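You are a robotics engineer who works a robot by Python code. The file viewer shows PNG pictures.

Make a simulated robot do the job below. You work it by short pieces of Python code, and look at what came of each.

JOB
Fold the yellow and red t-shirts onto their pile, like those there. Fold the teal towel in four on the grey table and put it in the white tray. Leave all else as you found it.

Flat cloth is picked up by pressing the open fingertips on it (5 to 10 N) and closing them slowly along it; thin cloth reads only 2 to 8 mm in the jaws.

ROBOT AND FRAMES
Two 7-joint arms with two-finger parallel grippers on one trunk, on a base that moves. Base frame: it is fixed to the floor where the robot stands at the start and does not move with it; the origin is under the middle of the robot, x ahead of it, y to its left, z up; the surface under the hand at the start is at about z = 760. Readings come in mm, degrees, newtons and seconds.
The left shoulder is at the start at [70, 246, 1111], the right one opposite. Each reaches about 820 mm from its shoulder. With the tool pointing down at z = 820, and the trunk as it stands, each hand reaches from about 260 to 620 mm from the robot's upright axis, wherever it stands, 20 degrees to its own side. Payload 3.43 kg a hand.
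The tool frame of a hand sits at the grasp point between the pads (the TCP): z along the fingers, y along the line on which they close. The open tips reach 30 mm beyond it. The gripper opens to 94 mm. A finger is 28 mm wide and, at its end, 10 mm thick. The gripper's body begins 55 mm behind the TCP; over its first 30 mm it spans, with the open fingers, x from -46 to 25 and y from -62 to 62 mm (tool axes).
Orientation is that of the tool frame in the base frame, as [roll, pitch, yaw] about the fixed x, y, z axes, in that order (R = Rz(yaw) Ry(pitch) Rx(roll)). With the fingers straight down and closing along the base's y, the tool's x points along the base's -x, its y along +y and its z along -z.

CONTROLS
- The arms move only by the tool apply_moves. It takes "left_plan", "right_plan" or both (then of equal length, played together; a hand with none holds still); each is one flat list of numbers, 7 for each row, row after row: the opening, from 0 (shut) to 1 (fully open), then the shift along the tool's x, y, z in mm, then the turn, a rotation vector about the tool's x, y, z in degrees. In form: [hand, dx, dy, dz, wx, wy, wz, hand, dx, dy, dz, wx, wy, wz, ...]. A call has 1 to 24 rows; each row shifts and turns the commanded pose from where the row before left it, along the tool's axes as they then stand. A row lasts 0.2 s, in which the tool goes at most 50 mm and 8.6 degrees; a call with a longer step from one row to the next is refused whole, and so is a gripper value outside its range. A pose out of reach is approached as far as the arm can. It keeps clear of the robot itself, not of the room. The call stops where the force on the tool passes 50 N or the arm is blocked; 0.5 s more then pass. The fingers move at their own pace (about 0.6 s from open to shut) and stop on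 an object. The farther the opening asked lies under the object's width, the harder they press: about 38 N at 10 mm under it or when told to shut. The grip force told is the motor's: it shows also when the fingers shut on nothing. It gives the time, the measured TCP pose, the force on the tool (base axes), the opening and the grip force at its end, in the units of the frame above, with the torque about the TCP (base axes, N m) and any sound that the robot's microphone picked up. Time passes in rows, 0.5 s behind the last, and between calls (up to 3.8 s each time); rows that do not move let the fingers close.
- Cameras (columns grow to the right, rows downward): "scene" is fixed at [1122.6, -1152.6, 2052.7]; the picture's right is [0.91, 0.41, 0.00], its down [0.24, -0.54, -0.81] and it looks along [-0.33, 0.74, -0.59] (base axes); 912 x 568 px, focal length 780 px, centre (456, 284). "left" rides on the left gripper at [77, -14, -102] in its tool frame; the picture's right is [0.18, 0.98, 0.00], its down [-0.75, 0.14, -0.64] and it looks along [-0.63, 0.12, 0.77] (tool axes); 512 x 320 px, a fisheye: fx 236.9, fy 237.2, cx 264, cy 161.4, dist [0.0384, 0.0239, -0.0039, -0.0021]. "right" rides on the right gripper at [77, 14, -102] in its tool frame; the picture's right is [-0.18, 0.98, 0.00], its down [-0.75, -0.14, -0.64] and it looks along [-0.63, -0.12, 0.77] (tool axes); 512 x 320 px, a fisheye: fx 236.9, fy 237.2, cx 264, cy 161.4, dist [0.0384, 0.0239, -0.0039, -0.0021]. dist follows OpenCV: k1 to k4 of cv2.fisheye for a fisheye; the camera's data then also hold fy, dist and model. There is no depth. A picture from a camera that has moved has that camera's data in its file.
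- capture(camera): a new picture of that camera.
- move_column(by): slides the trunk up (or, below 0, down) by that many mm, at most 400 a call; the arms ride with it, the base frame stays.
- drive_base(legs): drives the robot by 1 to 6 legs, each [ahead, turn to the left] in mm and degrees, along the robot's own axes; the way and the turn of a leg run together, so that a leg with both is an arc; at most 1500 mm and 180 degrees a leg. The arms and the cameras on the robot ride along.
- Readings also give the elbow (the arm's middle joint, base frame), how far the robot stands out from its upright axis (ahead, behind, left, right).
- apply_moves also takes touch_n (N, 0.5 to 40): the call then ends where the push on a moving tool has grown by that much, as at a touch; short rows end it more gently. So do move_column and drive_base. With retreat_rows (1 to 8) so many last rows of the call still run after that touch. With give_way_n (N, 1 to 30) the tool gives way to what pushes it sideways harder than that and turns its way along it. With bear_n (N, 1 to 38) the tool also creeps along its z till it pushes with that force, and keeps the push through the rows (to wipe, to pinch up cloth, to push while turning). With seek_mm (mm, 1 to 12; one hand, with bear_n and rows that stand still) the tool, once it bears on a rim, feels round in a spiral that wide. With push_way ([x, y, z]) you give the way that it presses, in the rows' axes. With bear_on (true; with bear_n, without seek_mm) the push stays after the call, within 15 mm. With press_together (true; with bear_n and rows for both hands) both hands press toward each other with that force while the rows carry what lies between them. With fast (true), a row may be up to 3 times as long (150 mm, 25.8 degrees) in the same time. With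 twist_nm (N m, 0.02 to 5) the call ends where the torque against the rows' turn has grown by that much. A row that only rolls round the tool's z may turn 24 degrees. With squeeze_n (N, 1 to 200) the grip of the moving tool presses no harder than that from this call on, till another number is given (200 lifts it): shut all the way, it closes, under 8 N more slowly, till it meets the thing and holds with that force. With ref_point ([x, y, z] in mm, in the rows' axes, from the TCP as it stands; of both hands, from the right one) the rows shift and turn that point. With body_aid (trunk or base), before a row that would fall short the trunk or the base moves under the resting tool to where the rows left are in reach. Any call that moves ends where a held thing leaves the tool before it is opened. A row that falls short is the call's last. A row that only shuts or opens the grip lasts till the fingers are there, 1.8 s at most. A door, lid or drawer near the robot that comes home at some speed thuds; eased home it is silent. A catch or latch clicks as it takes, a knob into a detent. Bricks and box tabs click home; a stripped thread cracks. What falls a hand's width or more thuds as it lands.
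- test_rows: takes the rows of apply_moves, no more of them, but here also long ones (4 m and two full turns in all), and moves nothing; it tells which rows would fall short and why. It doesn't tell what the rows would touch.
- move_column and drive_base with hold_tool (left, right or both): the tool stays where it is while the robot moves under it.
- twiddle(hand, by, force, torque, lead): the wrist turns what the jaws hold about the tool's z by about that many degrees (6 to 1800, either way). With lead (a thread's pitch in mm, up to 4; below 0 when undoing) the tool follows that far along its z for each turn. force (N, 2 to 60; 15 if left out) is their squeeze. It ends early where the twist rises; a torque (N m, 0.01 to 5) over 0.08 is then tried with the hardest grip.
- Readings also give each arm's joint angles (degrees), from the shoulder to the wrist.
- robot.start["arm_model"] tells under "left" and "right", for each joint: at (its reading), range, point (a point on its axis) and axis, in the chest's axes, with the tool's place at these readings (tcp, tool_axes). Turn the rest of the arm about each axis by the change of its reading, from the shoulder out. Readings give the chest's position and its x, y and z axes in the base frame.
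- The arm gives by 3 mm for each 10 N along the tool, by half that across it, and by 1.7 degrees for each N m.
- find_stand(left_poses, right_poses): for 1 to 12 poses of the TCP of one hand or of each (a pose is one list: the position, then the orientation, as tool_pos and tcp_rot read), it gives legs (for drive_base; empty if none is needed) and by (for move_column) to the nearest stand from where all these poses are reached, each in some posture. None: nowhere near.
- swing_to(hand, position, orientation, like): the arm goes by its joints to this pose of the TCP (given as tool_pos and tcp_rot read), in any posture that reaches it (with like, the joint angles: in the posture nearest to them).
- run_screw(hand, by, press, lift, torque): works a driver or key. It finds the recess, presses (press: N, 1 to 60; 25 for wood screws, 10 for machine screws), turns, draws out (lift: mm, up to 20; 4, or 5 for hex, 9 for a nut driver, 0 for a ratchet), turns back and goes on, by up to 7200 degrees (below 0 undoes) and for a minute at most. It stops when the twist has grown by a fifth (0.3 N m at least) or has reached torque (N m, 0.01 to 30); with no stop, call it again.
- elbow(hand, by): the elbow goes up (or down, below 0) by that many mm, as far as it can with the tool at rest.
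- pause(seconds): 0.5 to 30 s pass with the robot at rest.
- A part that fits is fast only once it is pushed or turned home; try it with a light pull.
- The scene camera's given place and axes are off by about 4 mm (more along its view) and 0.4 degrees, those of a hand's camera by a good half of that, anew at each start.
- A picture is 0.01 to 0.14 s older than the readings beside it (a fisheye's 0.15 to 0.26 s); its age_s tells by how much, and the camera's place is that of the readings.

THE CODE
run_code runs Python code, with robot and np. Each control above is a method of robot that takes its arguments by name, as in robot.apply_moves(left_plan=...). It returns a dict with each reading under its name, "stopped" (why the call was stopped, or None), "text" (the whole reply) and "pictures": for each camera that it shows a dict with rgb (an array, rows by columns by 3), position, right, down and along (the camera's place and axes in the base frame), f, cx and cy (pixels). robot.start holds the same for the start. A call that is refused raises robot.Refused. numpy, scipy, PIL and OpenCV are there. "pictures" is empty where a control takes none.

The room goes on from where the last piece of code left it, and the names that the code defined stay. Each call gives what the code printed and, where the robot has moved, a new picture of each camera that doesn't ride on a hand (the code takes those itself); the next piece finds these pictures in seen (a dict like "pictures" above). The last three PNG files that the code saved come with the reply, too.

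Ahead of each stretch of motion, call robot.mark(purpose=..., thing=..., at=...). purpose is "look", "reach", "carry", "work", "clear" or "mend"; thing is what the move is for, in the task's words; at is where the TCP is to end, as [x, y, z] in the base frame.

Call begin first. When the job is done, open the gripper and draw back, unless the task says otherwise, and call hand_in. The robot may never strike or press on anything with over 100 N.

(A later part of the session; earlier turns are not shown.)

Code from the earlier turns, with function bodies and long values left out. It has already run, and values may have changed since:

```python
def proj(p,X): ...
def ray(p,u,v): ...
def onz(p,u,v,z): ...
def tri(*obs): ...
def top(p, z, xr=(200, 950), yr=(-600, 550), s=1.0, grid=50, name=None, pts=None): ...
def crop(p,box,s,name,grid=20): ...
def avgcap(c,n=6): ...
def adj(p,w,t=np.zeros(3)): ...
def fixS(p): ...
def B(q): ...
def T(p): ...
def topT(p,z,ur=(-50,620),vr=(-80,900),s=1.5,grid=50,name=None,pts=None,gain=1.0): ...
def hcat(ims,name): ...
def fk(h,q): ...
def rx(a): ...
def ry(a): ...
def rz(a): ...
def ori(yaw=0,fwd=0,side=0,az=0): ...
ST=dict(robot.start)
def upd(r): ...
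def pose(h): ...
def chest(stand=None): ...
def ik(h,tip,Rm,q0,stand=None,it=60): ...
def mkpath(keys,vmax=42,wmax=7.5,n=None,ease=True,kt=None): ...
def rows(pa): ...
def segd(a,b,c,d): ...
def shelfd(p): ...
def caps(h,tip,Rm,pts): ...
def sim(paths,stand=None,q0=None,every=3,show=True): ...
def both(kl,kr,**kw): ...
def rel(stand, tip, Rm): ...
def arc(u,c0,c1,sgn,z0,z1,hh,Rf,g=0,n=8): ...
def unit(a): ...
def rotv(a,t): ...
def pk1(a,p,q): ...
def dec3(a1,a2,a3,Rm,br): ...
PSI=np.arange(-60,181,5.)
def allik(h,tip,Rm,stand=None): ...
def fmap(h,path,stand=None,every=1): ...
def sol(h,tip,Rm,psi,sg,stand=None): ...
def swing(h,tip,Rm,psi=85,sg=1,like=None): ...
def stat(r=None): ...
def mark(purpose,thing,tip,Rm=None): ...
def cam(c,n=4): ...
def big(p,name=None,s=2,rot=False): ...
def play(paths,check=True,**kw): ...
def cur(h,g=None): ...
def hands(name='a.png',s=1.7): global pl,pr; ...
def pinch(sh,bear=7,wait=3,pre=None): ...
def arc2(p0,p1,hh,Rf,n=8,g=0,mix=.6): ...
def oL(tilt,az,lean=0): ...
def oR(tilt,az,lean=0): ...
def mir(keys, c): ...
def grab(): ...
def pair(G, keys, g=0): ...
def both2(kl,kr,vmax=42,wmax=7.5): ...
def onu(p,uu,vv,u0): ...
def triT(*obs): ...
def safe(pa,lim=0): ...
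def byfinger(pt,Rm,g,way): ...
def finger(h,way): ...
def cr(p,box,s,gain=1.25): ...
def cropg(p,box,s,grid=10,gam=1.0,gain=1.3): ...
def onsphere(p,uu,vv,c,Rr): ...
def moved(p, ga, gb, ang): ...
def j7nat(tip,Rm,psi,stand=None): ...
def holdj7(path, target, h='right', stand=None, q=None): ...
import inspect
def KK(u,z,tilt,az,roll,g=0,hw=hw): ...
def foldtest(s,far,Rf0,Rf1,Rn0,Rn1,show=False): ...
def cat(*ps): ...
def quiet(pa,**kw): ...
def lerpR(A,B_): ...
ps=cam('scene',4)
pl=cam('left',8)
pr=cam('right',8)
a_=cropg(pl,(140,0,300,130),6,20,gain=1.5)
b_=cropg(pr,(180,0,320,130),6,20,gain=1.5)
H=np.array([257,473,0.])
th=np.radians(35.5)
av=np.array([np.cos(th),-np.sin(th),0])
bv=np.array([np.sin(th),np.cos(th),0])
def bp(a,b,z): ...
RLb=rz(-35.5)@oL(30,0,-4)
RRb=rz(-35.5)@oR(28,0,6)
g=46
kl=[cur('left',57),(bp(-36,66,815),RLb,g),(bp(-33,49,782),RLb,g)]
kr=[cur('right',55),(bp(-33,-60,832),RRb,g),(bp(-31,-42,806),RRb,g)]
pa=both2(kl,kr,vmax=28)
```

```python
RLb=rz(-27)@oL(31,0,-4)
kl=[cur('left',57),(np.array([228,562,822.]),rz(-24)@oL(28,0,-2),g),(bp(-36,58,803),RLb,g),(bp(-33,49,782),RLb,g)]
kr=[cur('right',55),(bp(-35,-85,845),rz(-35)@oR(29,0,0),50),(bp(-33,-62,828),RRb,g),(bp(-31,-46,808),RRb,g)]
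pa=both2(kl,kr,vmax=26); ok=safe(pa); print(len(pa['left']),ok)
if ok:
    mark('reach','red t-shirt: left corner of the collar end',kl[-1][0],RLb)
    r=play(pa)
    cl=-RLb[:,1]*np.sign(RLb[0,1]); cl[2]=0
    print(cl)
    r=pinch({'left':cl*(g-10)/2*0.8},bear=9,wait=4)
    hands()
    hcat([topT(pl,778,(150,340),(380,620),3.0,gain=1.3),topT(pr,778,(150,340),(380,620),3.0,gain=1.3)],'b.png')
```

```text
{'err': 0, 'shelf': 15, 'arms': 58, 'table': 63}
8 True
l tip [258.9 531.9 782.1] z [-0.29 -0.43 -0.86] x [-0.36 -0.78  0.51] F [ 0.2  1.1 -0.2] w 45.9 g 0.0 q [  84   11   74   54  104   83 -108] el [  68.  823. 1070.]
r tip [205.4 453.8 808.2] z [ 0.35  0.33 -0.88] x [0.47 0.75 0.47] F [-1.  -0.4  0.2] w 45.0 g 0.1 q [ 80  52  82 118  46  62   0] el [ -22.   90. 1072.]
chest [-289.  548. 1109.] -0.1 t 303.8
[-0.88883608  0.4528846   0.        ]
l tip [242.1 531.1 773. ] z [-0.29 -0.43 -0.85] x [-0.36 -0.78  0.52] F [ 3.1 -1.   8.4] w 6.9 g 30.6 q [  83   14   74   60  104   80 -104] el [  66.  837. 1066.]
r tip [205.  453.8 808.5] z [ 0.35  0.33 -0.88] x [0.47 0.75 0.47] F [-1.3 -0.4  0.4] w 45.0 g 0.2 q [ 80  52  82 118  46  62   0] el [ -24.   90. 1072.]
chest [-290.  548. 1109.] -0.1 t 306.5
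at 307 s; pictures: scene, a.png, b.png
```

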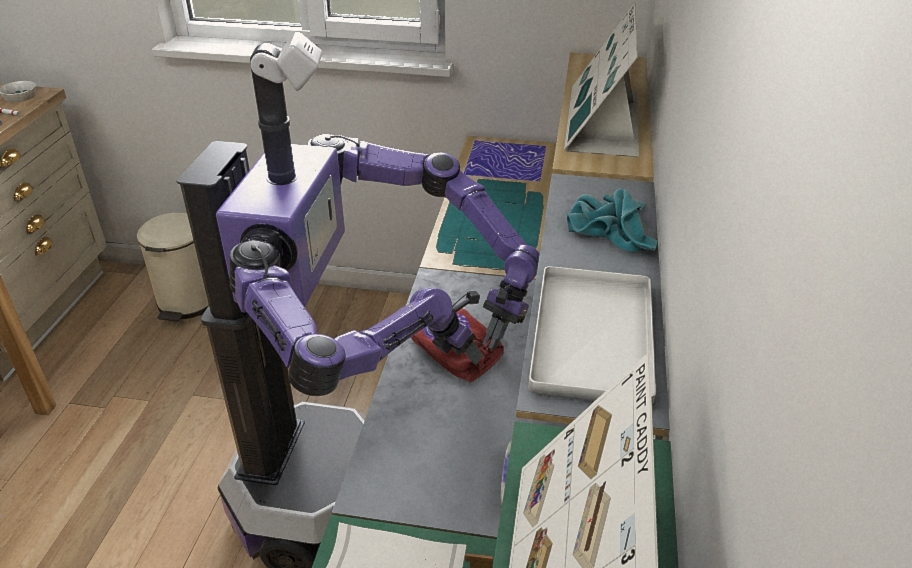

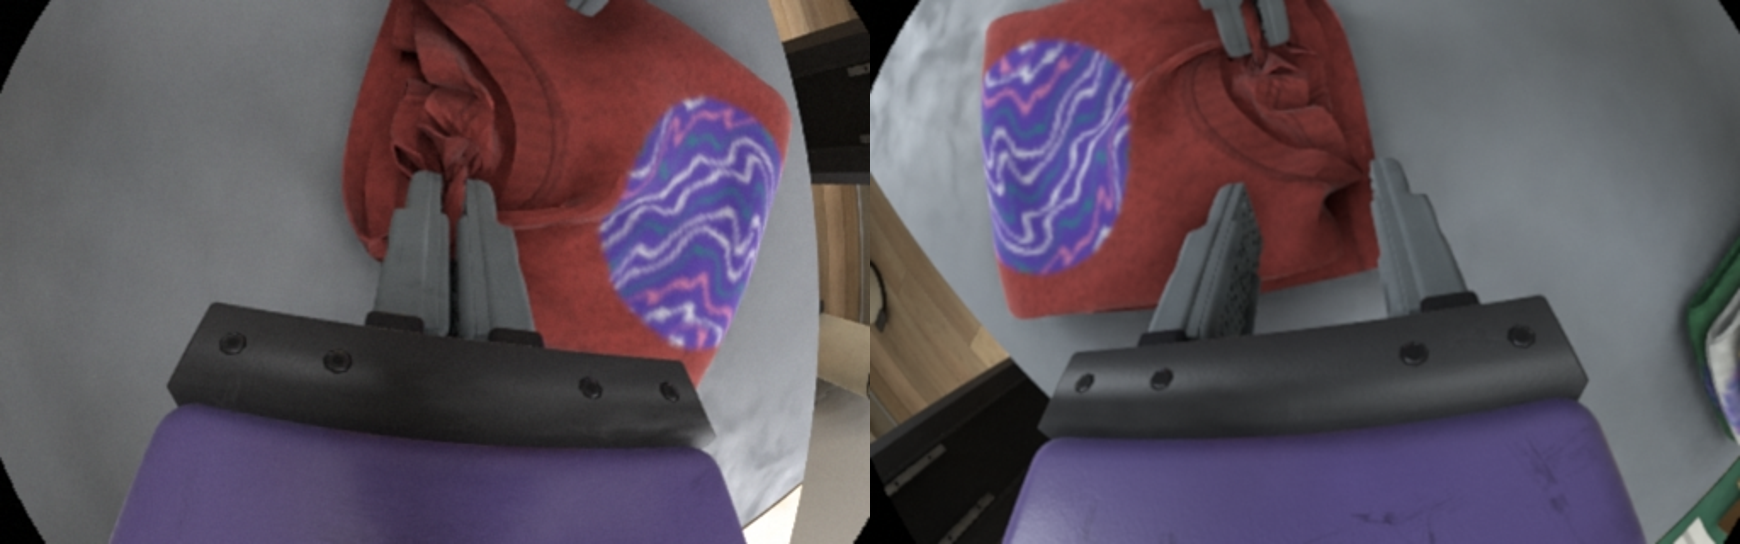

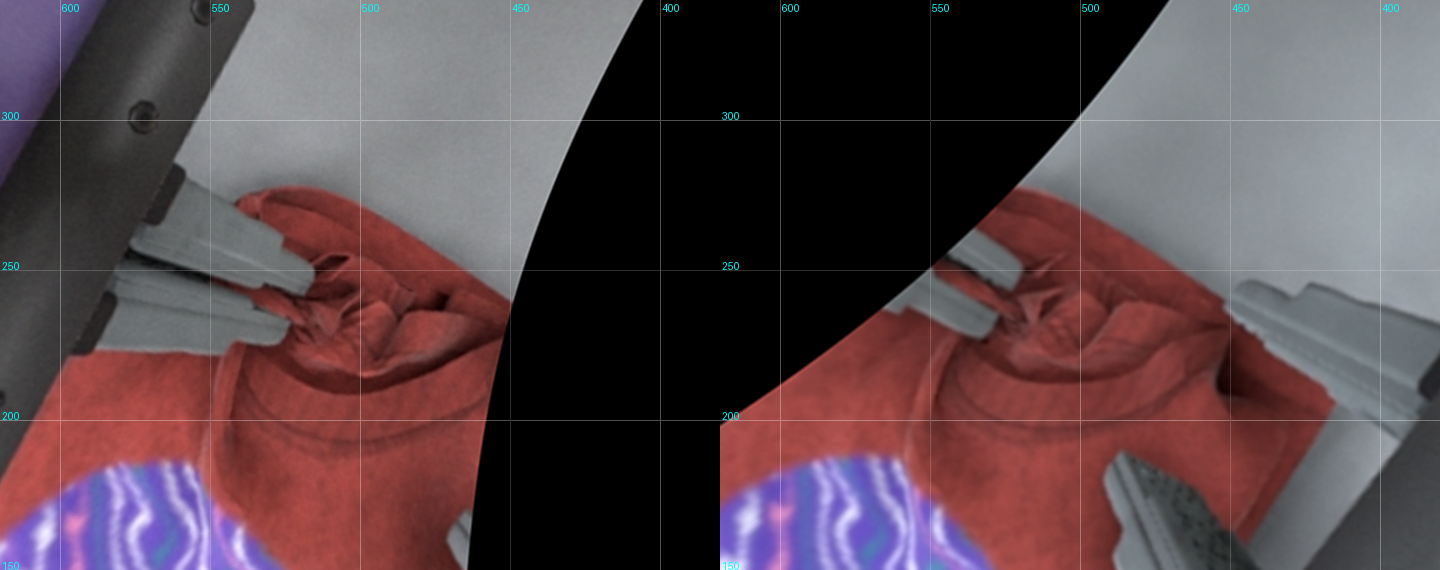

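```python
RRc=rz(-35.5)@oR(29,0,-4)
kr=[cur('right',46),(bp(-32,-38,790),RRb,g),(bp(-32,-39,779),RRb,g),(bp(-30,-49,778),rz(-35.5)@oR(28,0,4),g),(bp(-31,-55,780),RRc,g)]
pa={'right':mkpath(kr,vmax=12,wmax=5)}; ok=safe(pa); print(len(pa['right']),ok)
mark('mend','red t-shirt: draw the top layer into line and pinch the right corner',kr[-1][0],RRc)
r=play(pa)
cr_=-RRc[:,1]*np.sign(RRc[0,1]); cr_[2]=0
r=pinch({'right':cr_*(g-10)/2*0.8},bear=9,wait=4)
hands()
hcat([topT(pl,778,(150,340),(380,620),3.0,gain=1.3),topT(pr,778,(150,340),(380,620),3.0,gain=1.3)],'b.png')
```

```text
{'err': 0, 'shelf': 53, 'arms': 35, 'table': 53}
8 True
l tip [241.8 531.2 773. ] z [-0.29 -0.43 -0.85] x [-0.35 -0.78  0.52] F [ 2.6 -1.3  7.8] w 6.9 g 31.0 q [  83   14   74   60  104   80 -104] el [  66.  837. 1067.]
r tip [199.7 446.2 780.3] z [ 0.24  0.43 -0.87] x [0.53 0.69 0.49] F [-0.1 -0.4 -0.5] w 45.0 g 0.0 q [ 76  54  83 113  60  55  -7] el [ -34.   83. 1059.]
chest [-290.  548. 1109.] -0.1 t 308.5
l tip [241.6 531.4 773.1] z [-0.29 -0.44 -0.85] x [-0.35 -0.78  0.52] F [ 2.2 -1.2  8. ] w 6.9 g 31.2 q [  83   14   74   60  104   80 -104] el [  66.  837. 1066.]
r tip [192.6 459.2 772.9] z [ 0.24  0.43 -0.87] x [0.53 0.69 0.48] F [ 1.3 -2.   9.2] w 7.8 g 10.3 q [ 75  52  82 114  57  54  -3] el [ -28.   90. 1055.]
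chest [-290.  548. 1109.] -0.1 t 311.1
at 311 s; pictures: scene, a.png, b.png
```

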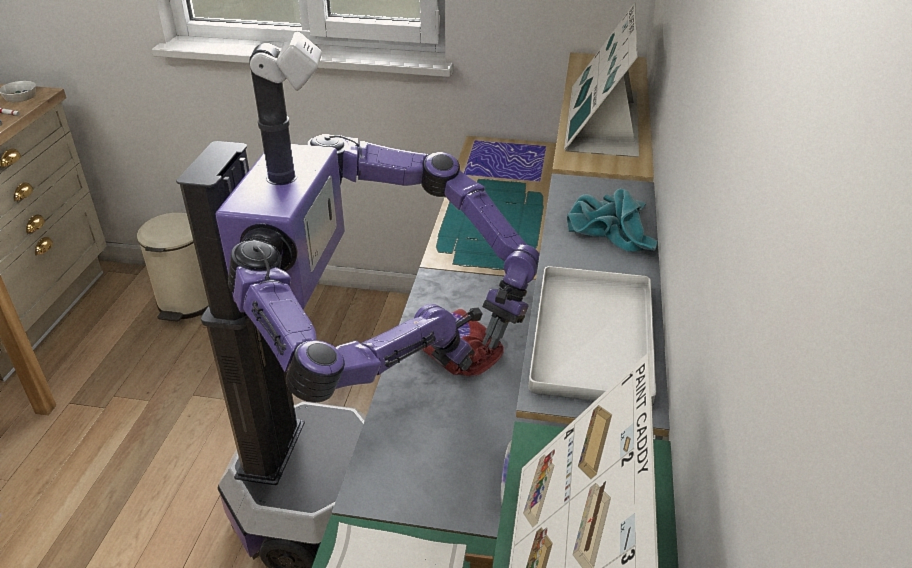

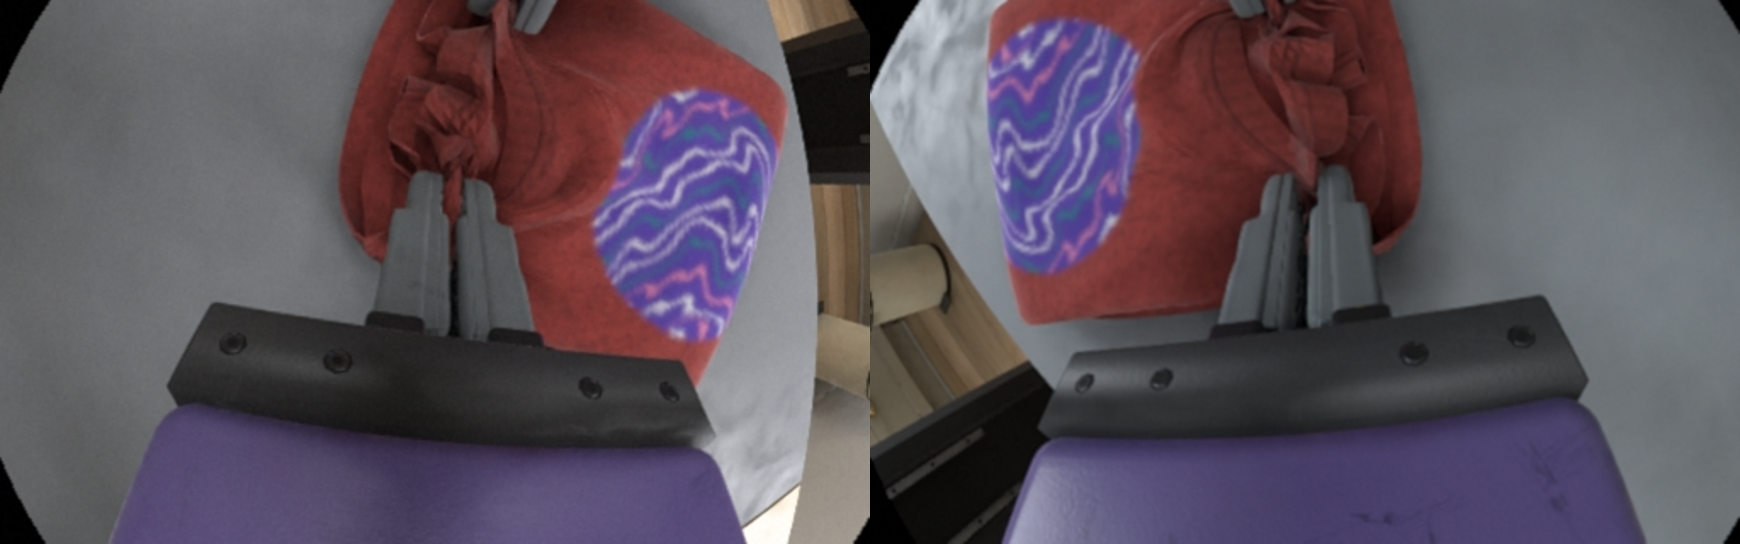

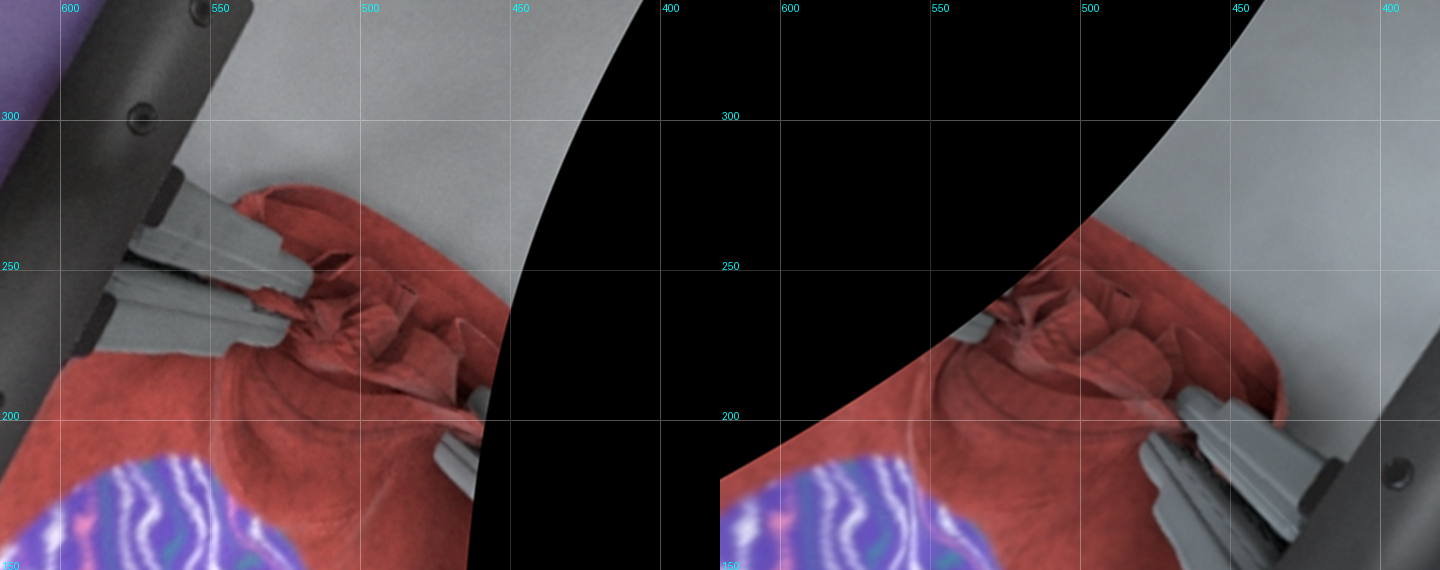

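```python
PV=143; HW=46
def place_keys(par):
    kl=[];kr=[]
    for (u,z,t,az,ln) in par:
        kl.append((np.array([u,PV+HW,z]),oL(t,az,ln),0)); kr.append((np.array([u,PV-HW,z]),oR(t,az,ln),0))
    return kl,kr
par=[(255,1042,50,5,30),(336,1008,52,5,42),(385,962,55,5,42),(440,910,55,5,32),(490,853,50,5,10)]
def relpose(stand,tip,Rm):
    # pose at the present stand that equals (tip,Rm) at 'stand'
    c,Rc=chest(); hd=np.degrees(np.arctan2(Rc[1,0],Rc[0,0]))
    Q=rz(hd-stand[2]); 
    return np.array([c[0],c[1],0])+Q@(tip-np.array([stand[0],stand[1],0])),Q@Rm
def evalstand(stand,par,show=False):
    kl,kr=place_keys(par)
    l0=relpose(stand,kl[0][0],kl[0][1]); r0=relpose(stand,kr[0][0],kr[0][1])
    p0=both2([cur('left',0),(l0[0],l0[1],0)],[cur('right',0),(r0[0],r0[1],0)],vmax=80,wmax=15)
    t0,q=quiet(p0)
    p1=both2(kl,kr,vmax=30)
    if show: return sim(p1,stand=stand,q0=q,every=1)
    t1,q1=quiet(p1,stand=stand,q0=q)
    return t1,{h:np.round(q1[h]).astype(int).tolist() for h in q1}
for stand in [(-122,519,-20,1109),(-98,497,-30,1109),(-110,470,-20,1109),(-130,420,-20,1109),(-150,380,-15,1109),(-170,300,-10,1109),(-190,143,0,1109)]:
    print(stand,*evalstand(stand,par))
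```

```text
(-122, 519, -20, 1109) {'err': 47, 'shelf': -50, 'arms': 80, 'table': 111} {'left': [110, -16, 14, 58, 74, -28, 77], 'right': [82, 18, 81, 17, 119, 98, -147]}
(-98, 497, -30, 1109) {'err': 54, 'shelf': -50, 'arms': 80, 'table': 111} {'left': [115, 15, 32, 85, 81, -6, 34], 'right': [81, 0, 81, 4, 117, 101, -150]}
(-110, 470, -20, 1109) {'err': 21, 'shelf': -50, 'arms': 80, 'table': 111} {'left': [115, -5, 22, 74, 77, -21, 59], 'right': [80, 8, 79, 4, 117, 106, -152]}
(-130, 420, -20, 1109) {'err': 21, 'shelf': -50, 'arms': 80, 'table': 111} {'left': [116, 3, 22, 78, 74, -24, 57], 'right': [80, 5, 82, 7, 118, 100, -145]}
(-150, 380, -15, 1109) {'err': 9, 'shelf': -50, 'arms': 80, 'table': 111} {'left': [114, -1, 19, 71, 71, -32, 65], 'right': [80, 11, 84, 16, 118, 95, -139]}
(-170, 300, -10, 1109) {'err': 0, 'shelf': -50, 'arms': 80, 'table': 111} {'left': [113, 1, 16, 68, 68, -41, 67], 'right': [80, 18, 88, 32, 117, 82, -124]}
(-190, 143, 0, 1109) {'err': 0, 'shelf': -23, 'arms': 80, 'table': 111} {'left': [80, 25, 87, 54, 118, 59, -99], 'right': [77, 25, 94, 54, 111, 62, -97]}
at 311 s; pictures: none, as the robot has not moved
```

```python
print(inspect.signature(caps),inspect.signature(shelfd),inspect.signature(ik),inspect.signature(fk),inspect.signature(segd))
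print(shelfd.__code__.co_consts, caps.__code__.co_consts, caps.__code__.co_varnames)
q=evalstand((-170,300,-10,1109),par,show=True)
```

```text
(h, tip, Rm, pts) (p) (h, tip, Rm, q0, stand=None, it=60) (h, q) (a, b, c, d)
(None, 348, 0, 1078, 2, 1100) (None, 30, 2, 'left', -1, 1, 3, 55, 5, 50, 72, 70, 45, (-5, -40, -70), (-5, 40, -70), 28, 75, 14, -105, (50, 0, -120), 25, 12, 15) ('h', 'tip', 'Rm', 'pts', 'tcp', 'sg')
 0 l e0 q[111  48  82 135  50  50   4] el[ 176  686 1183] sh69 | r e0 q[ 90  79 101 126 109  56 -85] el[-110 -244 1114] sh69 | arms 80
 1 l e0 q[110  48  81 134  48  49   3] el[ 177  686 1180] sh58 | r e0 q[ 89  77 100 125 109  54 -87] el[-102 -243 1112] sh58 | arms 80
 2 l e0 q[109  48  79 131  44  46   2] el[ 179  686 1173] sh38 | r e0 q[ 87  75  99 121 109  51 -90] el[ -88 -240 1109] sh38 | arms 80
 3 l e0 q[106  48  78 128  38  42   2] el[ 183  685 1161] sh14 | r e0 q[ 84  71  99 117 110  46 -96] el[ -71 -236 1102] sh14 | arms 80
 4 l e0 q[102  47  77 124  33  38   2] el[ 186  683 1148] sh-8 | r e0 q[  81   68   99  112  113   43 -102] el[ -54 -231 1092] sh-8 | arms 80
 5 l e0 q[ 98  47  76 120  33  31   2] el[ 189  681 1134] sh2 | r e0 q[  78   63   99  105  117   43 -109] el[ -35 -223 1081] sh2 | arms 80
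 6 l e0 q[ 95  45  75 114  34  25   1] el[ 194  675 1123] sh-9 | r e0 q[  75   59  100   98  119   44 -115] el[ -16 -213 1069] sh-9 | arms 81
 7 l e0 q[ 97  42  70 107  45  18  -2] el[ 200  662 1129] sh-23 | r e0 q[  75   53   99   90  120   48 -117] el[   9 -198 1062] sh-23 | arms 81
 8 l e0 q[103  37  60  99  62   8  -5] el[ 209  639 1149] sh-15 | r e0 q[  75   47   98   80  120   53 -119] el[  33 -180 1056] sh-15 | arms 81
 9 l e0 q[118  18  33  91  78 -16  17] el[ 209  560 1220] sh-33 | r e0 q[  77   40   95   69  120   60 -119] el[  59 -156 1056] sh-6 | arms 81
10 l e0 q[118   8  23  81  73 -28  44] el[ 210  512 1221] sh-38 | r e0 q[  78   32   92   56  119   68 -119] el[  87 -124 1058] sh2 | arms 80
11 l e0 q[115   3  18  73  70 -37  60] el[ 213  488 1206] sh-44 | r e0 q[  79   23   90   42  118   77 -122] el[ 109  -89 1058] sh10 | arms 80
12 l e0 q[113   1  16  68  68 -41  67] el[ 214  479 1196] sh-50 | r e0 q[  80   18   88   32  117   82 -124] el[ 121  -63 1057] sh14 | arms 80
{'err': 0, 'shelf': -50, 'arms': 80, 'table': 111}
at 311 s; pictures: none, as the robot has not moved
```

```python
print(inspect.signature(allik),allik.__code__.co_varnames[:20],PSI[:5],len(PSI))
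tl,Rl=pose('left')
o_=allik('left',tl,Rl)
print(type(o_),len(o_)); print(o_[0] if not isinstance(o_,dict) else list(o_.items())[0])
```

```text
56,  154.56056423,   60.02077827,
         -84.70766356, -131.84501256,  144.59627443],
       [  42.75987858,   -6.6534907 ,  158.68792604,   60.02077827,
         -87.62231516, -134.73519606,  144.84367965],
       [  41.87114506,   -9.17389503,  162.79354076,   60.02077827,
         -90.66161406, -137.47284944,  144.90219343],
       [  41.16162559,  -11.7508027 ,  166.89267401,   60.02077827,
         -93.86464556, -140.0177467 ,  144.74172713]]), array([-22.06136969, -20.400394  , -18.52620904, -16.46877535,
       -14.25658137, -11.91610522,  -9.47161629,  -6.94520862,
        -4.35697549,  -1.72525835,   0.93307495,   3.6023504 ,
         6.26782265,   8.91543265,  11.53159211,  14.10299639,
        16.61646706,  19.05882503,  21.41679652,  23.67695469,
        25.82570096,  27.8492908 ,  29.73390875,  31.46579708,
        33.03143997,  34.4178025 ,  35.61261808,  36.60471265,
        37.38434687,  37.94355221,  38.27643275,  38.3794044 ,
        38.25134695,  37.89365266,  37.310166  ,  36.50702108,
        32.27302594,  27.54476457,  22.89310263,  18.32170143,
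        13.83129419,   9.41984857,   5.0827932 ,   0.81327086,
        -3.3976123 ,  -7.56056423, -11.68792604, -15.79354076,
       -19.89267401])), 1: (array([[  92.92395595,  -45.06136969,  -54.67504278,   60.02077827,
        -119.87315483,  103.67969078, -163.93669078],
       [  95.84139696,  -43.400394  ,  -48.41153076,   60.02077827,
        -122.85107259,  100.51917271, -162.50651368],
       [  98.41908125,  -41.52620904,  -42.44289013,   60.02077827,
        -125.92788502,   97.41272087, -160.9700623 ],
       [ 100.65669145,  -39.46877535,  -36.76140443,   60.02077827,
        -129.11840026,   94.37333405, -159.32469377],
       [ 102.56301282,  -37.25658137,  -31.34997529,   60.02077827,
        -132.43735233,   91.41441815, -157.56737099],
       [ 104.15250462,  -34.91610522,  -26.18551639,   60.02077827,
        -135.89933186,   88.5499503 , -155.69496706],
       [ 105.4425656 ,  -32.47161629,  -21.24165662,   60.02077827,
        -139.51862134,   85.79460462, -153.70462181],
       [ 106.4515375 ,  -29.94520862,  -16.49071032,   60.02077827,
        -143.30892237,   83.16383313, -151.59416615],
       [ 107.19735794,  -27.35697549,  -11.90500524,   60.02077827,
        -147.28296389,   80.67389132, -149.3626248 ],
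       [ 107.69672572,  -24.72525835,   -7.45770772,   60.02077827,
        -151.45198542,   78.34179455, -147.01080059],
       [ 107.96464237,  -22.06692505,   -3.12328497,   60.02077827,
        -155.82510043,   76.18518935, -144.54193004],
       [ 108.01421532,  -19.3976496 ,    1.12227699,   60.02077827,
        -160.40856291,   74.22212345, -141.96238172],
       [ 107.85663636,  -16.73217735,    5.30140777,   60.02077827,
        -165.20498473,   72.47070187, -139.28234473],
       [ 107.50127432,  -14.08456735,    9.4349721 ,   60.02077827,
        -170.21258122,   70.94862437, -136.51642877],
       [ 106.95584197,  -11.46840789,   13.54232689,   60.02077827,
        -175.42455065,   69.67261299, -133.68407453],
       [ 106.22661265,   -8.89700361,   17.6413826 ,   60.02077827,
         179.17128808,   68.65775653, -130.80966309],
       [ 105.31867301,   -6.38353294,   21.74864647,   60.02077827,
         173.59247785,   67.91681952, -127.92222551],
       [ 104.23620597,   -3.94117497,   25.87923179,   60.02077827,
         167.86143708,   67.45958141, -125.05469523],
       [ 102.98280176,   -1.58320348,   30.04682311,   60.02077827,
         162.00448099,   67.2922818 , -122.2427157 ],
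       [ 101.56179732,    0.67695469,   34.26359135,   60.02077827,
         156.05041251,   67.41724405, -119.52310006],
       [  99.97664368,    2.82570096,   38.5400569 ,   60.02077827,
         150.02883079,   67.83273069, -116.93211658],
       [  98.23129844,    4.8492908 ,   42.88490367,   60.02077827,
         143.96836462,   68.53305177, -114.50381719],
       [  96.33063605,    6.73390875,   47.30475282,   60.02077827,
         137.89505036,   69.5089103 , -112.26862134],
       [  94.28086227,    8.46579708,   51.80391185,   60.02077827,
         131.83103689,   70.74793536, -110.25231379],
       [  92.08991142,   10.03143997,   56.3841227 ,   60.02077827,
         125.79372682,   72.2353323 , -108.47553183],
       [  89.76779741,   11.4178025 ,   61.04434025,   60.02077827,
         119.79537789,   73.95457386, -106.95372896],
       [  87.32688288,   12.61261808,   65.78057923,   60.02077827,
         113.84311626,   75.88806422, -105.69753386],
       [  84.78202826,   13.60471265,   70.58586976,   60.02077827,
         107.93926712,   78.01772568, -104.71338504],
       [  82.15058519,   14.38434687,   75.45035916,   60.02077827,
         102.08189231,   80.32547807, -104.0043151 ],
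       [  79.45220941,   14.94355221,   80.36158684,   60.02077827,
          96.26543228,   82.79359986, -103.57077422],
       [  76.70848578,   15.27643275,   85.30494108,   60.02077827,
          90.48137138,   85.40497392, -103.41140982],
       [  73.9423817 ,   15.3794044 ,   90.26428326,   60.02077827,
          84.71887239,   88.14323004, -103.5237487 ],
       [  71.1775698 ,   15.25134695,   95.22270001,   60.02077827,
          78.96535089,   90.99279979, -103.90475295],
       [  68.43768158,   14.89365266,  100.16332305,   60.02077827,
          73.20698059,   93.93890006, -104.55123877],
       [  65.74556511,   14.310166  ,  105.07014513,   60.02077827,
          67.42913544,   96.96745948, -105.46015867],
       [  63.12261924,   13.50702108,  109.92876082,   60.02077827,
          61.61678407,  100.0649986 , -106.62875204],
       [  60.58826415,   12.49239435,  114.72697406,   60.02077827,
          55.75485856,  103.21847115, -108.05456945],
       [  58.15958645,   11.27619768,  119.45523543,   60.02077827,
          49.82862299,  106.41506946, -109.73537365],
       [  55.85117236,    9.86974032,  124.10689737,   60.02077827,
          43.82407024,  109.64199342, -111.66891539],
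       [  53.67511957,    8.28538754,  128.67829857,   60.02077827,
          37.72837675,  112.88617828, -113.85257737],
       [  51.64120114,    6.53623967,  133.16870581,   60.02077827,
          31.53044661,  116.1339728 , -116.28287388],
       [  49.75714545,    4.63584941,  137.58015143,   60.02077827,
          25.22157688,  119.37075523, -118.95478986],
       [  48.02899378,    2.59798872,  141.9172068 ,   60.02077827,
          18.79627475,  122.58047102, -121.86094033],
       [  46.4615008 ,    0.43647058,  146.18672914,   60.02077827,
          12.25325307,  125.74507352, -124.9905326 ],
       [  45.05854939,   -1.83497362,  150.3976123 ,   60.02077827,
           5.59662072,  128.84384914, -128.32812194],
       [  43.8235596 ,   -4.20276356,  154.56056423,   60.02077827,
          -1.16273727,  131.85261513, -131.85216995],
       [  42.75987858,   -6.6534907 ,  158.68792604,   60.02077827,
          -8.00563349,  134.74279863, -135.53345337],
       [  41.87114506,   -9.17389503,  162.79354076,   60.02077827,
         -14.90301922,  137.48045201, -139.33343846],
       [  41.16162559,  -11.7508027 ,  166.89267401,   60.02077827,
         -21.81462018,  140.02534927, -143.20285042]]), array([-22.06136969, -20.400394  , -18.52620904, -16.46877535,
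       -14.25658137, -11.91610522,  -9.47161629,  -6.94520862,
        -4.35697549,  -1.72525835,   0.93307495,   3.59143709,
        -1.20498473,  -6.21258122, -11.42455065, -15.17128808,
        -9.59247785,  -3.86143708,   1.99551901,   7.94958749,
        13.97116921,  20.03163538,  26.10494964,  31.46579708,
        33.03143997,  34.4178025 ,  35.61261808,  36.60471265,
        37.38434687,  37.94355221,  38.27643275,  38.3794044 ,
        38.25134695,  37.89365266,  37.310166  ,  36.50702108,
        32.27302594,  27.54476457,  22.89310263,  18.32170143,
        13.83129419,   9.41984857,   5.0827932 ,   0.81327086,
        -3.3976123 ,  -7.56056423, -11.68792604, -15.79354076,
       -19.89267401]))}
at 311 s; pictures: none, as the robot has not moved
```

```python
def place_keys2(par,dL=0,dR=0,PV=143):
    kl=[];kr=[]
    for (u,z,t,az,ln) in par:
        kl.append((np.array([u,PV+HW,z]),oL(t,az+dL,ln),0)); kr.append((np.array([u,PV-HW,z]),oR(t,az+dR,ln),0))
    return kl,kr
def eval2(stand,par,dL,dR,iL,iR=29,show=False):
    kl,kr=place_keys2(par,dL,dR)
    l0=relpose(stand,kl[0][0],kl[0][1]); r0=relpose(stand,kr[0][0],kr[0][1])
    q={'left':allik('left',*l0)[1][0][iL],'right':allik('right',*r0)[1][0][iR]}
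    p1=both2(kl,kr,vmax=30)
    if show: return sim(p1,stand=stand,q0=q,every=1)
    t1,q1=quiet(p1,stand=stand,q0=q)
    return t1,{h:np.round(q1[h]).astype(int).tolist() for h in q1},np.round(q['left']).astype(int).tolist()
par=[(255,1030,56,10,22),(328,995,58,12,30),(370,945,60,12,28),(430,897,60,10,20),(488,853,55,8,6)]
for stand in [(-105,500,-18,1109),(-112,490,-12,1109),(-110,470,-20,1109),(-150,380,-15,1109)]:
    for iL in (34,38):
        print(stand,iL,*eval2(stand,par,0,18,iL))
```

```text
Traceback (most recent call last):
  File "code135", line 17, in <module>
    print(stand,iL,*eval2(stand,par,0,18,iL))
                    ~~~~~^^^^^^^^^^^^^^^^^^^
  File "code135", line 9, in eval2
    q={'left':allik('left',*l0)[1][0][iL],'right':allik('right',*r0)[1][0][iR]}
              ~~~~~~~~~~~~~~~~~~~~~~~^^^^
IndexError: index 34 is out of bounds for axis 0 with size 3
at 311 s; pictures: none, as the robot has not moved
```

```python
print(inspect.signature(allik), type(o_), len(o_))
for e_ in (o_ if not isinstance(o_,dict) else o_.values()):
    print(type(e_), getattr(e_,'shape',None), list(e_.keys()) if isinstance(e_,dict) else '')
print(PSI)
```

```text
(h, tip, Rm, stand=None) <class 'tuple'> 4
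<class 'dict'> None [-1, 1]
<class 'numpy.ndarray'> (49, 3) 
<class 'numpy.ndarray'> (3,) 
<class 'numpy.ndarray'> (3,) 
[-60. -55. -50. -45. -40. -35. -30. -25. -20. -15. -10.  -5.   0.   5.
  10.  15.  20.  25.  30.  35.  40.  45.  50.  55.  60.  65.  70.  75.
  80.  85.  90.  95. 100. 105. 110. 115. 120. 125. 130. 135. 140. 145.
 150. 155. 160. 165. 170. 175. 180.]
at 311 s; pictures: none, as the robot has not moved
```

```python
def qpsi(h,tip,Rm,psi,stand=None,sg=1):
    return allik(h,tip,Rm,stand)[0][sg][0][int(np.argmin(abs(PSI-psi)))]
def eval2(stand,par,dL,dR,pL,pR=85,show=False):
    kl,kr=place_keys2(par,dL,dR)
    q={'left':qpsi('left',kl[0][0],kl[0][1],pL,stand),'right':qpsi('right',kr[0][0],kr[0][1],pR,stand)}
    p1=both2(kl,kr,vmax=30)
    if show: return sim(p1,stand=stand,q0=q,every=1)
    t1,q1=quiet(p1,stand=stand,q0=q)
    return t1,{h:np.round(q1[h]).astype(int).tolist() for h in q1},np.round(q['left']).astype(int).tolist()
for stand in [(-105,500,-18,1109),(-112,490,-12,1109),(-110,470,-20,1109),(-150,380,-15,1109)]:
    for pL in (105,125):
        print(stand,pL,*eval2(stand,par,0,18,pL))
```

```text
(-105, 500, -18, 1109) 105 {'err': 0, 'shelf': -20, 'arms': 79, 'table': 105} {'left': [68, 14, 102, 67, 71, 38, -33], 'right': [67, 31, 119, 38, 94, 88, -118]} [79, 12, 104, 117, 13, 83, 7]
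(-105, 500, -18, 1109) 125 {'err': 0, 'shelf': -7, 'arms': 79, 'table': 105} {'left': [55, 8, 124, 67, 51, 52, -43], 'right': [67, 31, 119, 38, 94, 88, -118]} [62, 6, 115, 117, 0, 94, -11]
(-112, 490, -12, 1109) 105 {'err': 0, 'shelf': -7, 'arms': 79, 'table': 105} {'left': [69, 4, 102, 56, 79, 40, -45], 'right': [72, 46, 100, 52, 117, 76, -114]} [79, 8, 103, 113, 17, 78, 5]
(-112, 490, -12, 1109) 125 {'err': 0, 'shelf': -7, 'arms': 79, 'table': 105} {'left': [58, -1, 122, 56, 57, 51, -51], 'right': [72, 46, 100, 52, 117, 76, -114]} [62, 2, 114, 113, 5, 90, -12]
(-110, 470, -20, 1109) 105 {'err': 0, 'shelf': -23, 'arms': 79, 'table': 105} {'left': [67, 23, 102, 75, 71, 37, -31], 'right': [64, 24, 131, 40, 81, 89, -114]} [78, 20, 105, 124, 13, 85, 7]
(-110, 470, -20, 1109) 125 {'err': 0, 'shelf': -7, 'arms': 79, 'table': 105} {'left': [52, 17, 126, 75, 51, 53, -42], 'right': [64, 24, 131, 40, 81, 89, -114]} [60, 13, 118, 124, 0, 97, -12]
(-150, 380, -15, 1109) 105 {'err': 0, 'shelf': -7, 'arms': 79, 'table': 105} {'left': [67, 27, 103, 72, 87, 42, -52], 'right': [92, 27, 58, 51, 160, 58, -115]} [75, 35, 109, 132, 25, 74, 1]
(-150, 380, -15, 1109) 125 {'err': 0, 'shelf': -7, 'arms': 79, 'table': 105} {'left': [52, 20, 128, 72, 62, 57, -58], 'right': [92, 27, 58, 51, 160, 58, -115]} [55, 26, 125, 132, 14, 89, -18]
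at 311 s; pictures: none, as the robot has not moved
```

```python
par=[(255,1030,56,10,26),(326,992,58,14,36),(366,938,62,16,34),(428,890,63,12,24),(488,853,57,8,6)]
q=eval2((-111,488,-12,1109),par,0,16,118,show=True)
```

```text
0 l e0 q[ 66   3 111 114   4  89 -10] el[ 270  648 1001] sh55 | r e0 q[  69  109  113  122  132   60 -110] el[-209  -33 1144] sh91 | arms 79
 1 l e0 q[ 66   4 110 113   3  87 -11] el[271 652 999] sh56 | r e0 q[  69  107  112  122  132   57 -110] el[-200  -37 1140] sh80 | arms 79
 2 l e0 q[ 65   6 110 111   1  83 -12] el[270 659 994] sh38 | r e0 q[  68  103  111  120  131   51 -110] el[-184  -43 1133] sh61 | arms 78
 3 l e0 q[ 63   7 108 109  -2  79 -12] el[268 667 986] sh20 | r e0 q[  67   99  109  118  132   44 -113] el[-165  -49 1124] sh42 | arms 78
 4 l e0 q[ 60   8 108 106  -3  72 -11] el[261 675 970] sh20 | r e0 q[  66   94  106  115  135   40 -116] el[-145  -54 1113] sh35 | arms 78
 5 l e0 q[ 55  10 108 103  -3  64  -9] el[252 684 952] sh37 | r e0 q[  65   89  103  110  140   38 -122] el[-123  -57 1101] sh50 | arms 79
 6 l e0 q[ 53  11 110  99   3  56 -10] el[247 690 943] sh24 | r e0 q[  64   83  103  102  140   42 -123] el[ -93  -58 1086] sh44 | arms 79
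 7 l e0 q[ 53  11 111  92  14  47 -13] el[247 693 944] sh17 | r e0 q[  64   75  102   93  138   48 -124] el[ -57  -53 1070] sh33 | arms 80
 8 l e0 q[ 55  11 111  84  29  40 -19] el[252 691 952] sh25 | r e0 q[  66   67  101   81  135   55 -123] el[ -19  -44 1057] sh33 | arms 80
 9 l e0 q[ 59   9 110  74  49  39 -30] el[261 678 970] sh29 | r e0 q[  70   58   97   69  129   65 -119] el[  25  -27 1052] sh29 | arms 81
10 l e0 q[ 61   6 111  63  64  41 -42] el[264 661 980] sh32 | r e0 q[  73   49   95   56  126   73 -119] el[  63   -6 1050] sh32 | arms 81
11 l e0 q[ 62   3 112  57  70  44 -48] el[263 649 984] sh34 | r e0 q[  74   44   93   48  124   79 -120] el[  84   10 1050] sh34 | arms 81
{'err': 0, 'shelf': 17, 'arms': 78, 'table': 102}
at 311 s; pictures: none, as the robot has not moved
```

```python
STD=(-111,488,-12,1109)
klp,krp=place_keys2(par,0,16)
l0=relpose(STD,klp[0][0],klp[0][1]); r0=relpose(STD,krp[0][0],krp[0][1])
print(np.round(l0[0]),np.round(r0[0]))
tl,Rl=pose('left'); tr,Rr=pose('right')
M=(tl+tr)/2; d0=(tl-tr)/2; print(M,np.linalg.norm(d0))
d1=(l0[0]-r0[0])/2; a0=np.degrees(np.arctan2(-d0[0],d0[1])); a1=np.degrees(np.arctan2(-d1[0],d1[1])); print(a0,a1)
M1=(l0[0]+r0[0])/2
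fL=lerpR(Rl,l0[1]); fR=lerpR(Rr,r0[1])
def pk(Mx,t,hw_):
    d=rz(a0+(a1-a0)*t)@np.array([0,hw_,0]); return (Mx+d,fL(t),0),(Mx-d,fR(t),0)
ks=[pk(M-av*14+[0,0,45],0.03,44.5),pk(M-av*62+[0,0,125],0.15,45),pk(M-av*95+[0,-25,205],0.42,46),pk(np.array([140,400,1022.]),0.75,46),pk(M1,1,46)]
pa=both2([cur('left',0)]+[k[0] for k in ks],[cur('right',0)]+[k[1] for k in ks],vmax=34,wmax=7)
print(len(pa['left']),safe(pa)); q=sim(pa,every=2)
```

```text
[ 130.  331. 1030.] [ 149.  241. 1030.]
[217.09277648 495.2981149  773.02352692] 43.61656891626273
-34.22034338043503 11.947476314444344
{'err': 0, 'shelf': 19, 'arms': 47, 'table': 53}
18 True
 0 l e0 q[  83   14   74   60  104   80 -104] el[  64  837 1067] sh53 | r e0 q[ 75  52  82 113  57  54  -3] el[ -29   89 1055] sh165 | arms 47
 2 l e0 q[ 87  20  75  69 104  79 -99] el[  61  863 1087] sh28 | r e0 q[ 79  54  83 118  58  58  -3] el[ -32   83 1068] sh160 | arms 51
 4 l e0 q[ 93  31  77  87 103  75 -89] el[  42  920 1115] sh26 | r e0 q[ 83  56  86 126  57  62   0] el[ -35   78 1086] sh162 | arms 61
 6 l e0 q[ 98  42  79 103 102  70 -77] el[  13  965 1136] sh71 | r e0 q[ 88  59  89 133  58  65   0] el[ -46   69 1103] sh183 | arms 71
 8 l e0 q[103  51  82 118  98  61 -59] el[ -20 1001 1152] sh133 | r e0 q[ 92  66  94 139  64  63  -7] el[ -76   49 1117] sh195 | arms 76
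10 l e0 q[106  49  83 124  90  52 -39] el[ -17  994 1165] sh153 | r e0 q[ 92  78  97 141  76  58 -23] el[-131   24 1117] sh193 | arms 80
12 l e0 q[109  37  82 124  70  46  -7] el[  17  943 1189] sh172 | r e0 q[ 92  93  99 138  96  55 -52] el[-208   10 1114] sh187 | arms 78
14 l e0 q[109  24  82 121  47  50  18] el[  42  885 1198] sh190 | r e0 q[ 92 102  96 132 111  57 -79] el[-254   12 1111] sh183 | arms 79
16 l e0 q[109  11  83 116  32  58  31] el[  55  822 1200] sh207 | r e0 q[  93  106   93  124  120   63 -101] el[-274   15 1108] sh180 | arms 79
17 l e0 q[109   9  82 114  29  59  33] el[  56  807 1200] sh210 | r e0 q[  94  107   92  122  122   65 -105] el[-276   16 1107] sh179 | arms 79
{'err': 0, 'shelf': 19, 'arms': 47, 'table': 53}
at 311 s; pictures: none, as the robot has not moved
```

```python
mark('carry','red t-shirt: onto the pile',(l0[0]+r0[0])/2,l0[1])
PA=pa
r=play({h:PA[h][:8] for h in PA})
hands()
cr(cam('scene',4),(390,270,540,390),7).save('s.png')
```

```text
l tip [162.9 571.1 944. ] z [-0.04 -0.59 -0.81] x [-0.27 -0.77  0.57] F [ 0.9  0.9 -1.3] w 6.6 g 29.9 q [100  47  81 112  99  65 -68] el [  -3.  986. 1144.]
r tip [132.8 488.4 944.2] z [ 0.34  0.52 -0.79] x [0.33 0.72 0.61] F [-0.9  0.  -0.5] w 6.0 g 4.0 q [ 90  62  92 137  60  64  -2] el [ -58.   59. 1111.]
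chest [-288.  548. 1110.] -0.1 t 313.3
at 316 s; pictures: scene, a.png, s.png
```

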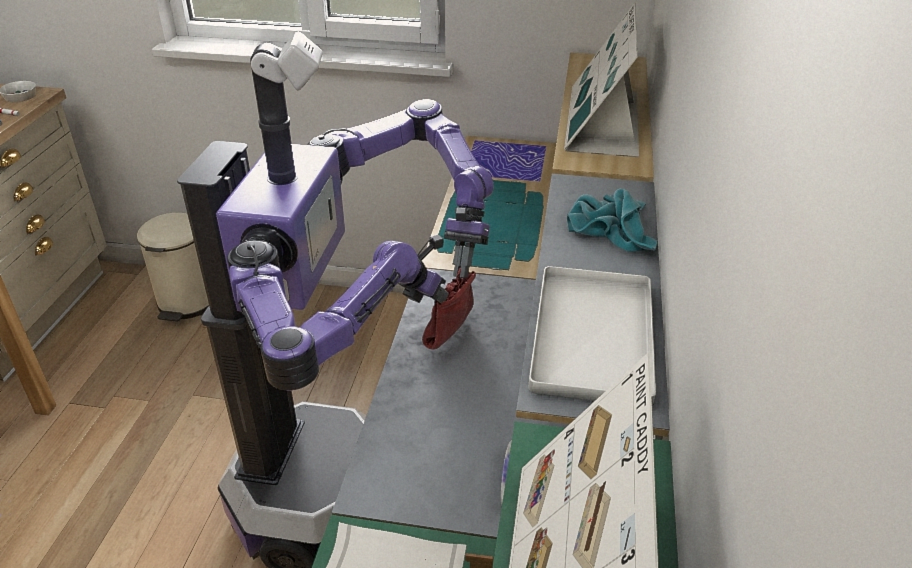

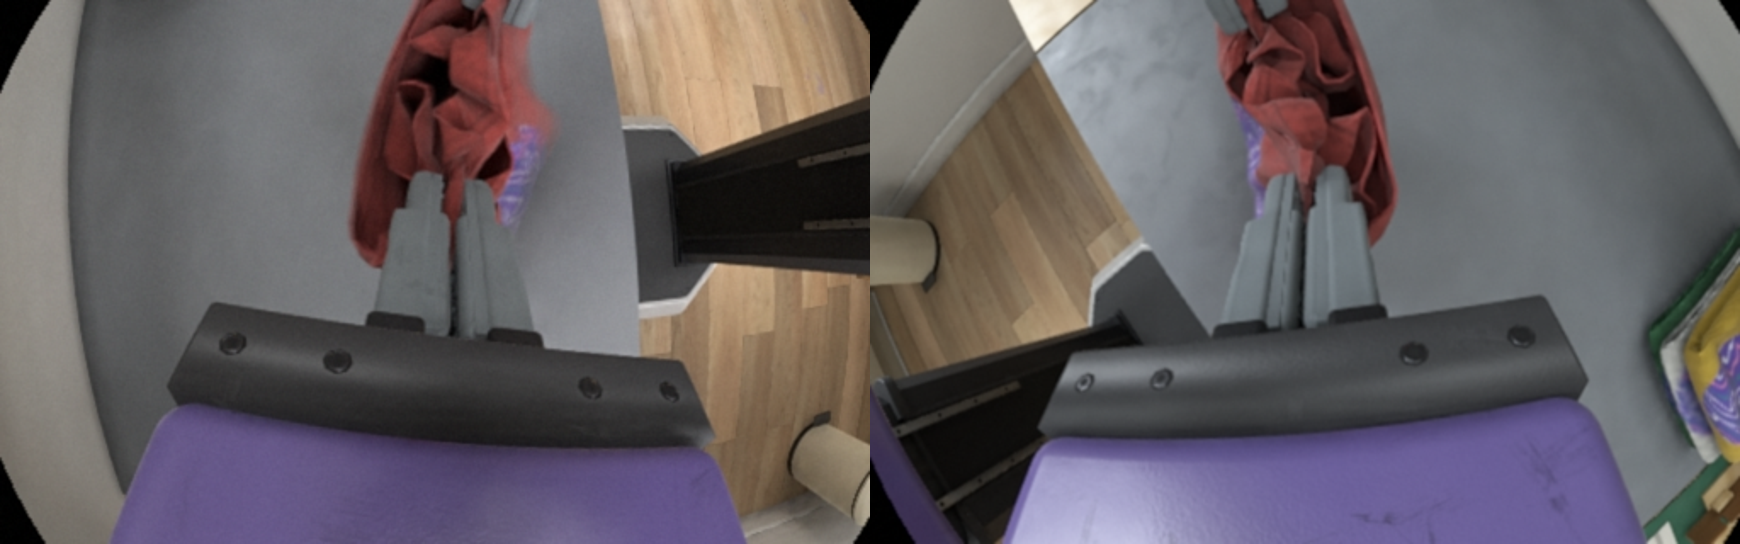

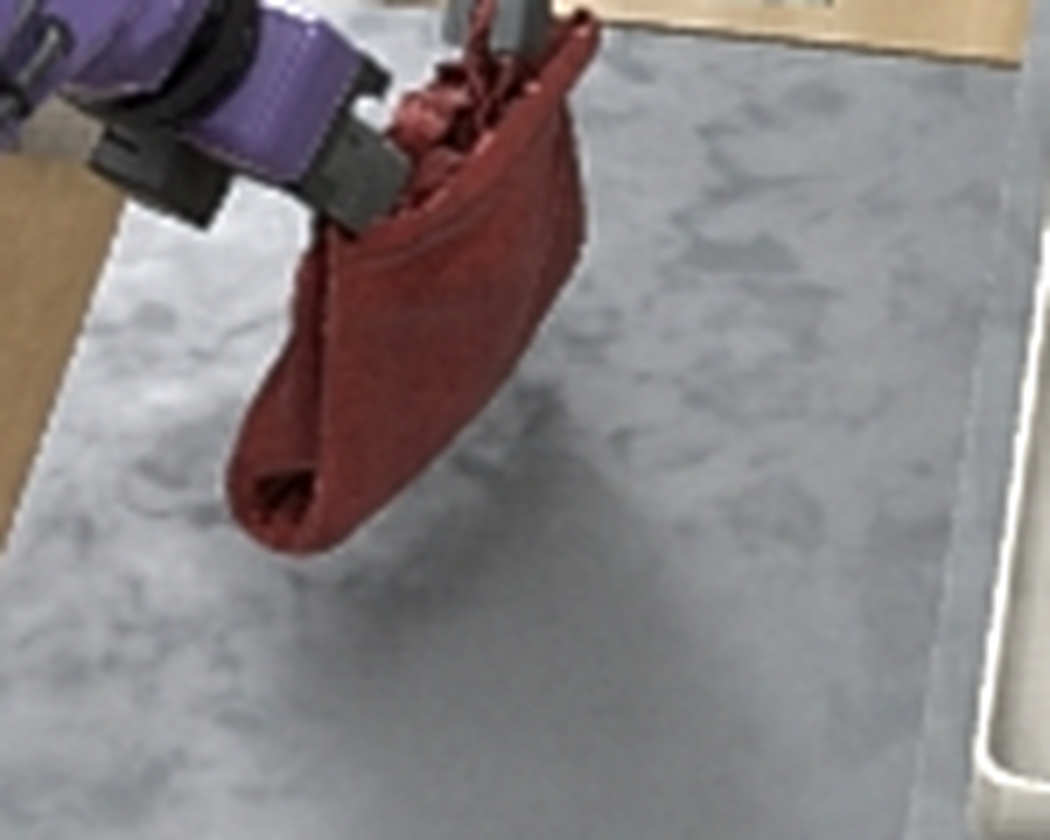

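```python
r=play({h:PA[h][7:] for h in PA})
ez=T(np.array(ST['left_elbow'] if 'left_elbow' in ST else [0,0,0]))
print([k for k in ST if 'elbow' in k])
```

```text
l tip [ 128.4  330.4 1024. ] z [ 0.54 -0.67 -0.51] x [-0.13 -0.66  0.74] F [ 1.6  1.7 -1.1] w 6.3 g 28.2 q [108   8  83 114  28  61  33] el [  60.  806. 1194.]
r tip [ 148.4  241.5 1025.5] z [ 0.44  0.74 -0.5 ] x [-0.21  0.63  0.75] F [-1.4 -1.3  0.1] w 6.0 g 3.8 q [  95  107   91  123  121   64 -105] el [-277.   16. 1105.]
chest [-289.  548. 1109.] -0.0 t 318.6
['left_elbow', 'right_elbow']
at 319 s; pictures: scene
```

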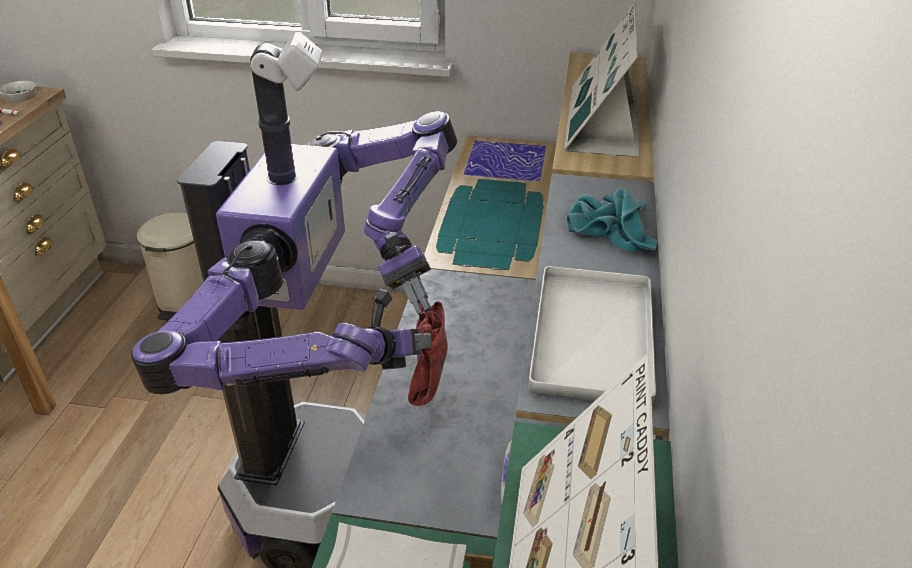

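```python
mark('carry','red t-shirt: onto the pile',np.array([255,143,1030.]),klp[0][1])
r=upd(robot.elbow(hand='left',by=-185)); stat(r)
r=upd(robot.drive_base(legs=[[90,-30],[98,18]])); stat(r); print(r['stopped'])
hands()
```

```text
l tip [ 128.2  330.3 1023.6] z [ 0.54 -0.68 -0.51] x [-0.13 -0.66  0.74] F [ 1.6  1.3 -0.2] w 6.3 g 28.0 q [ 68   4 109 114   5  87  -8] el [  54.  787. 1009.]
r tip [ 148.4  241.3 1025.4] z [ 0.44  0.74 -0.51] x [-0.21  0.63  0.75] F [-1.5 -1.1  0.1] w 6.0 g 3.9 q [  95  107   91  123  121   64 -105] el [-277.   16. 1104.]
chest [-289.  547. 1109.] -0.0 t 320.5
l tip [ 254.   193.  1024.3] z [ 0.39 -0.77 -0.51] x [-0.26 -0.62  0.74] F [ 1.8  1.4 -1. ] w 6.3 g 28.4 q [ 68   4 109 114   5  87  -7] el [ 273.  655. 1009.]
r tip [ 255.9  102.1 1025.6] z [ 0.58  0.64 -0.5 ] x [-0.08  0.66  0.75] F [-1.9 -1.1 -0.6] w 6.0 g 3.6 q [  95  107   91  123  121   64 -105] el [-206.  -33. 1104.]
chest [-111.  489. 1109.] -11.6 t 324.2
None
at 326 s; pictures: scene, a.png
```

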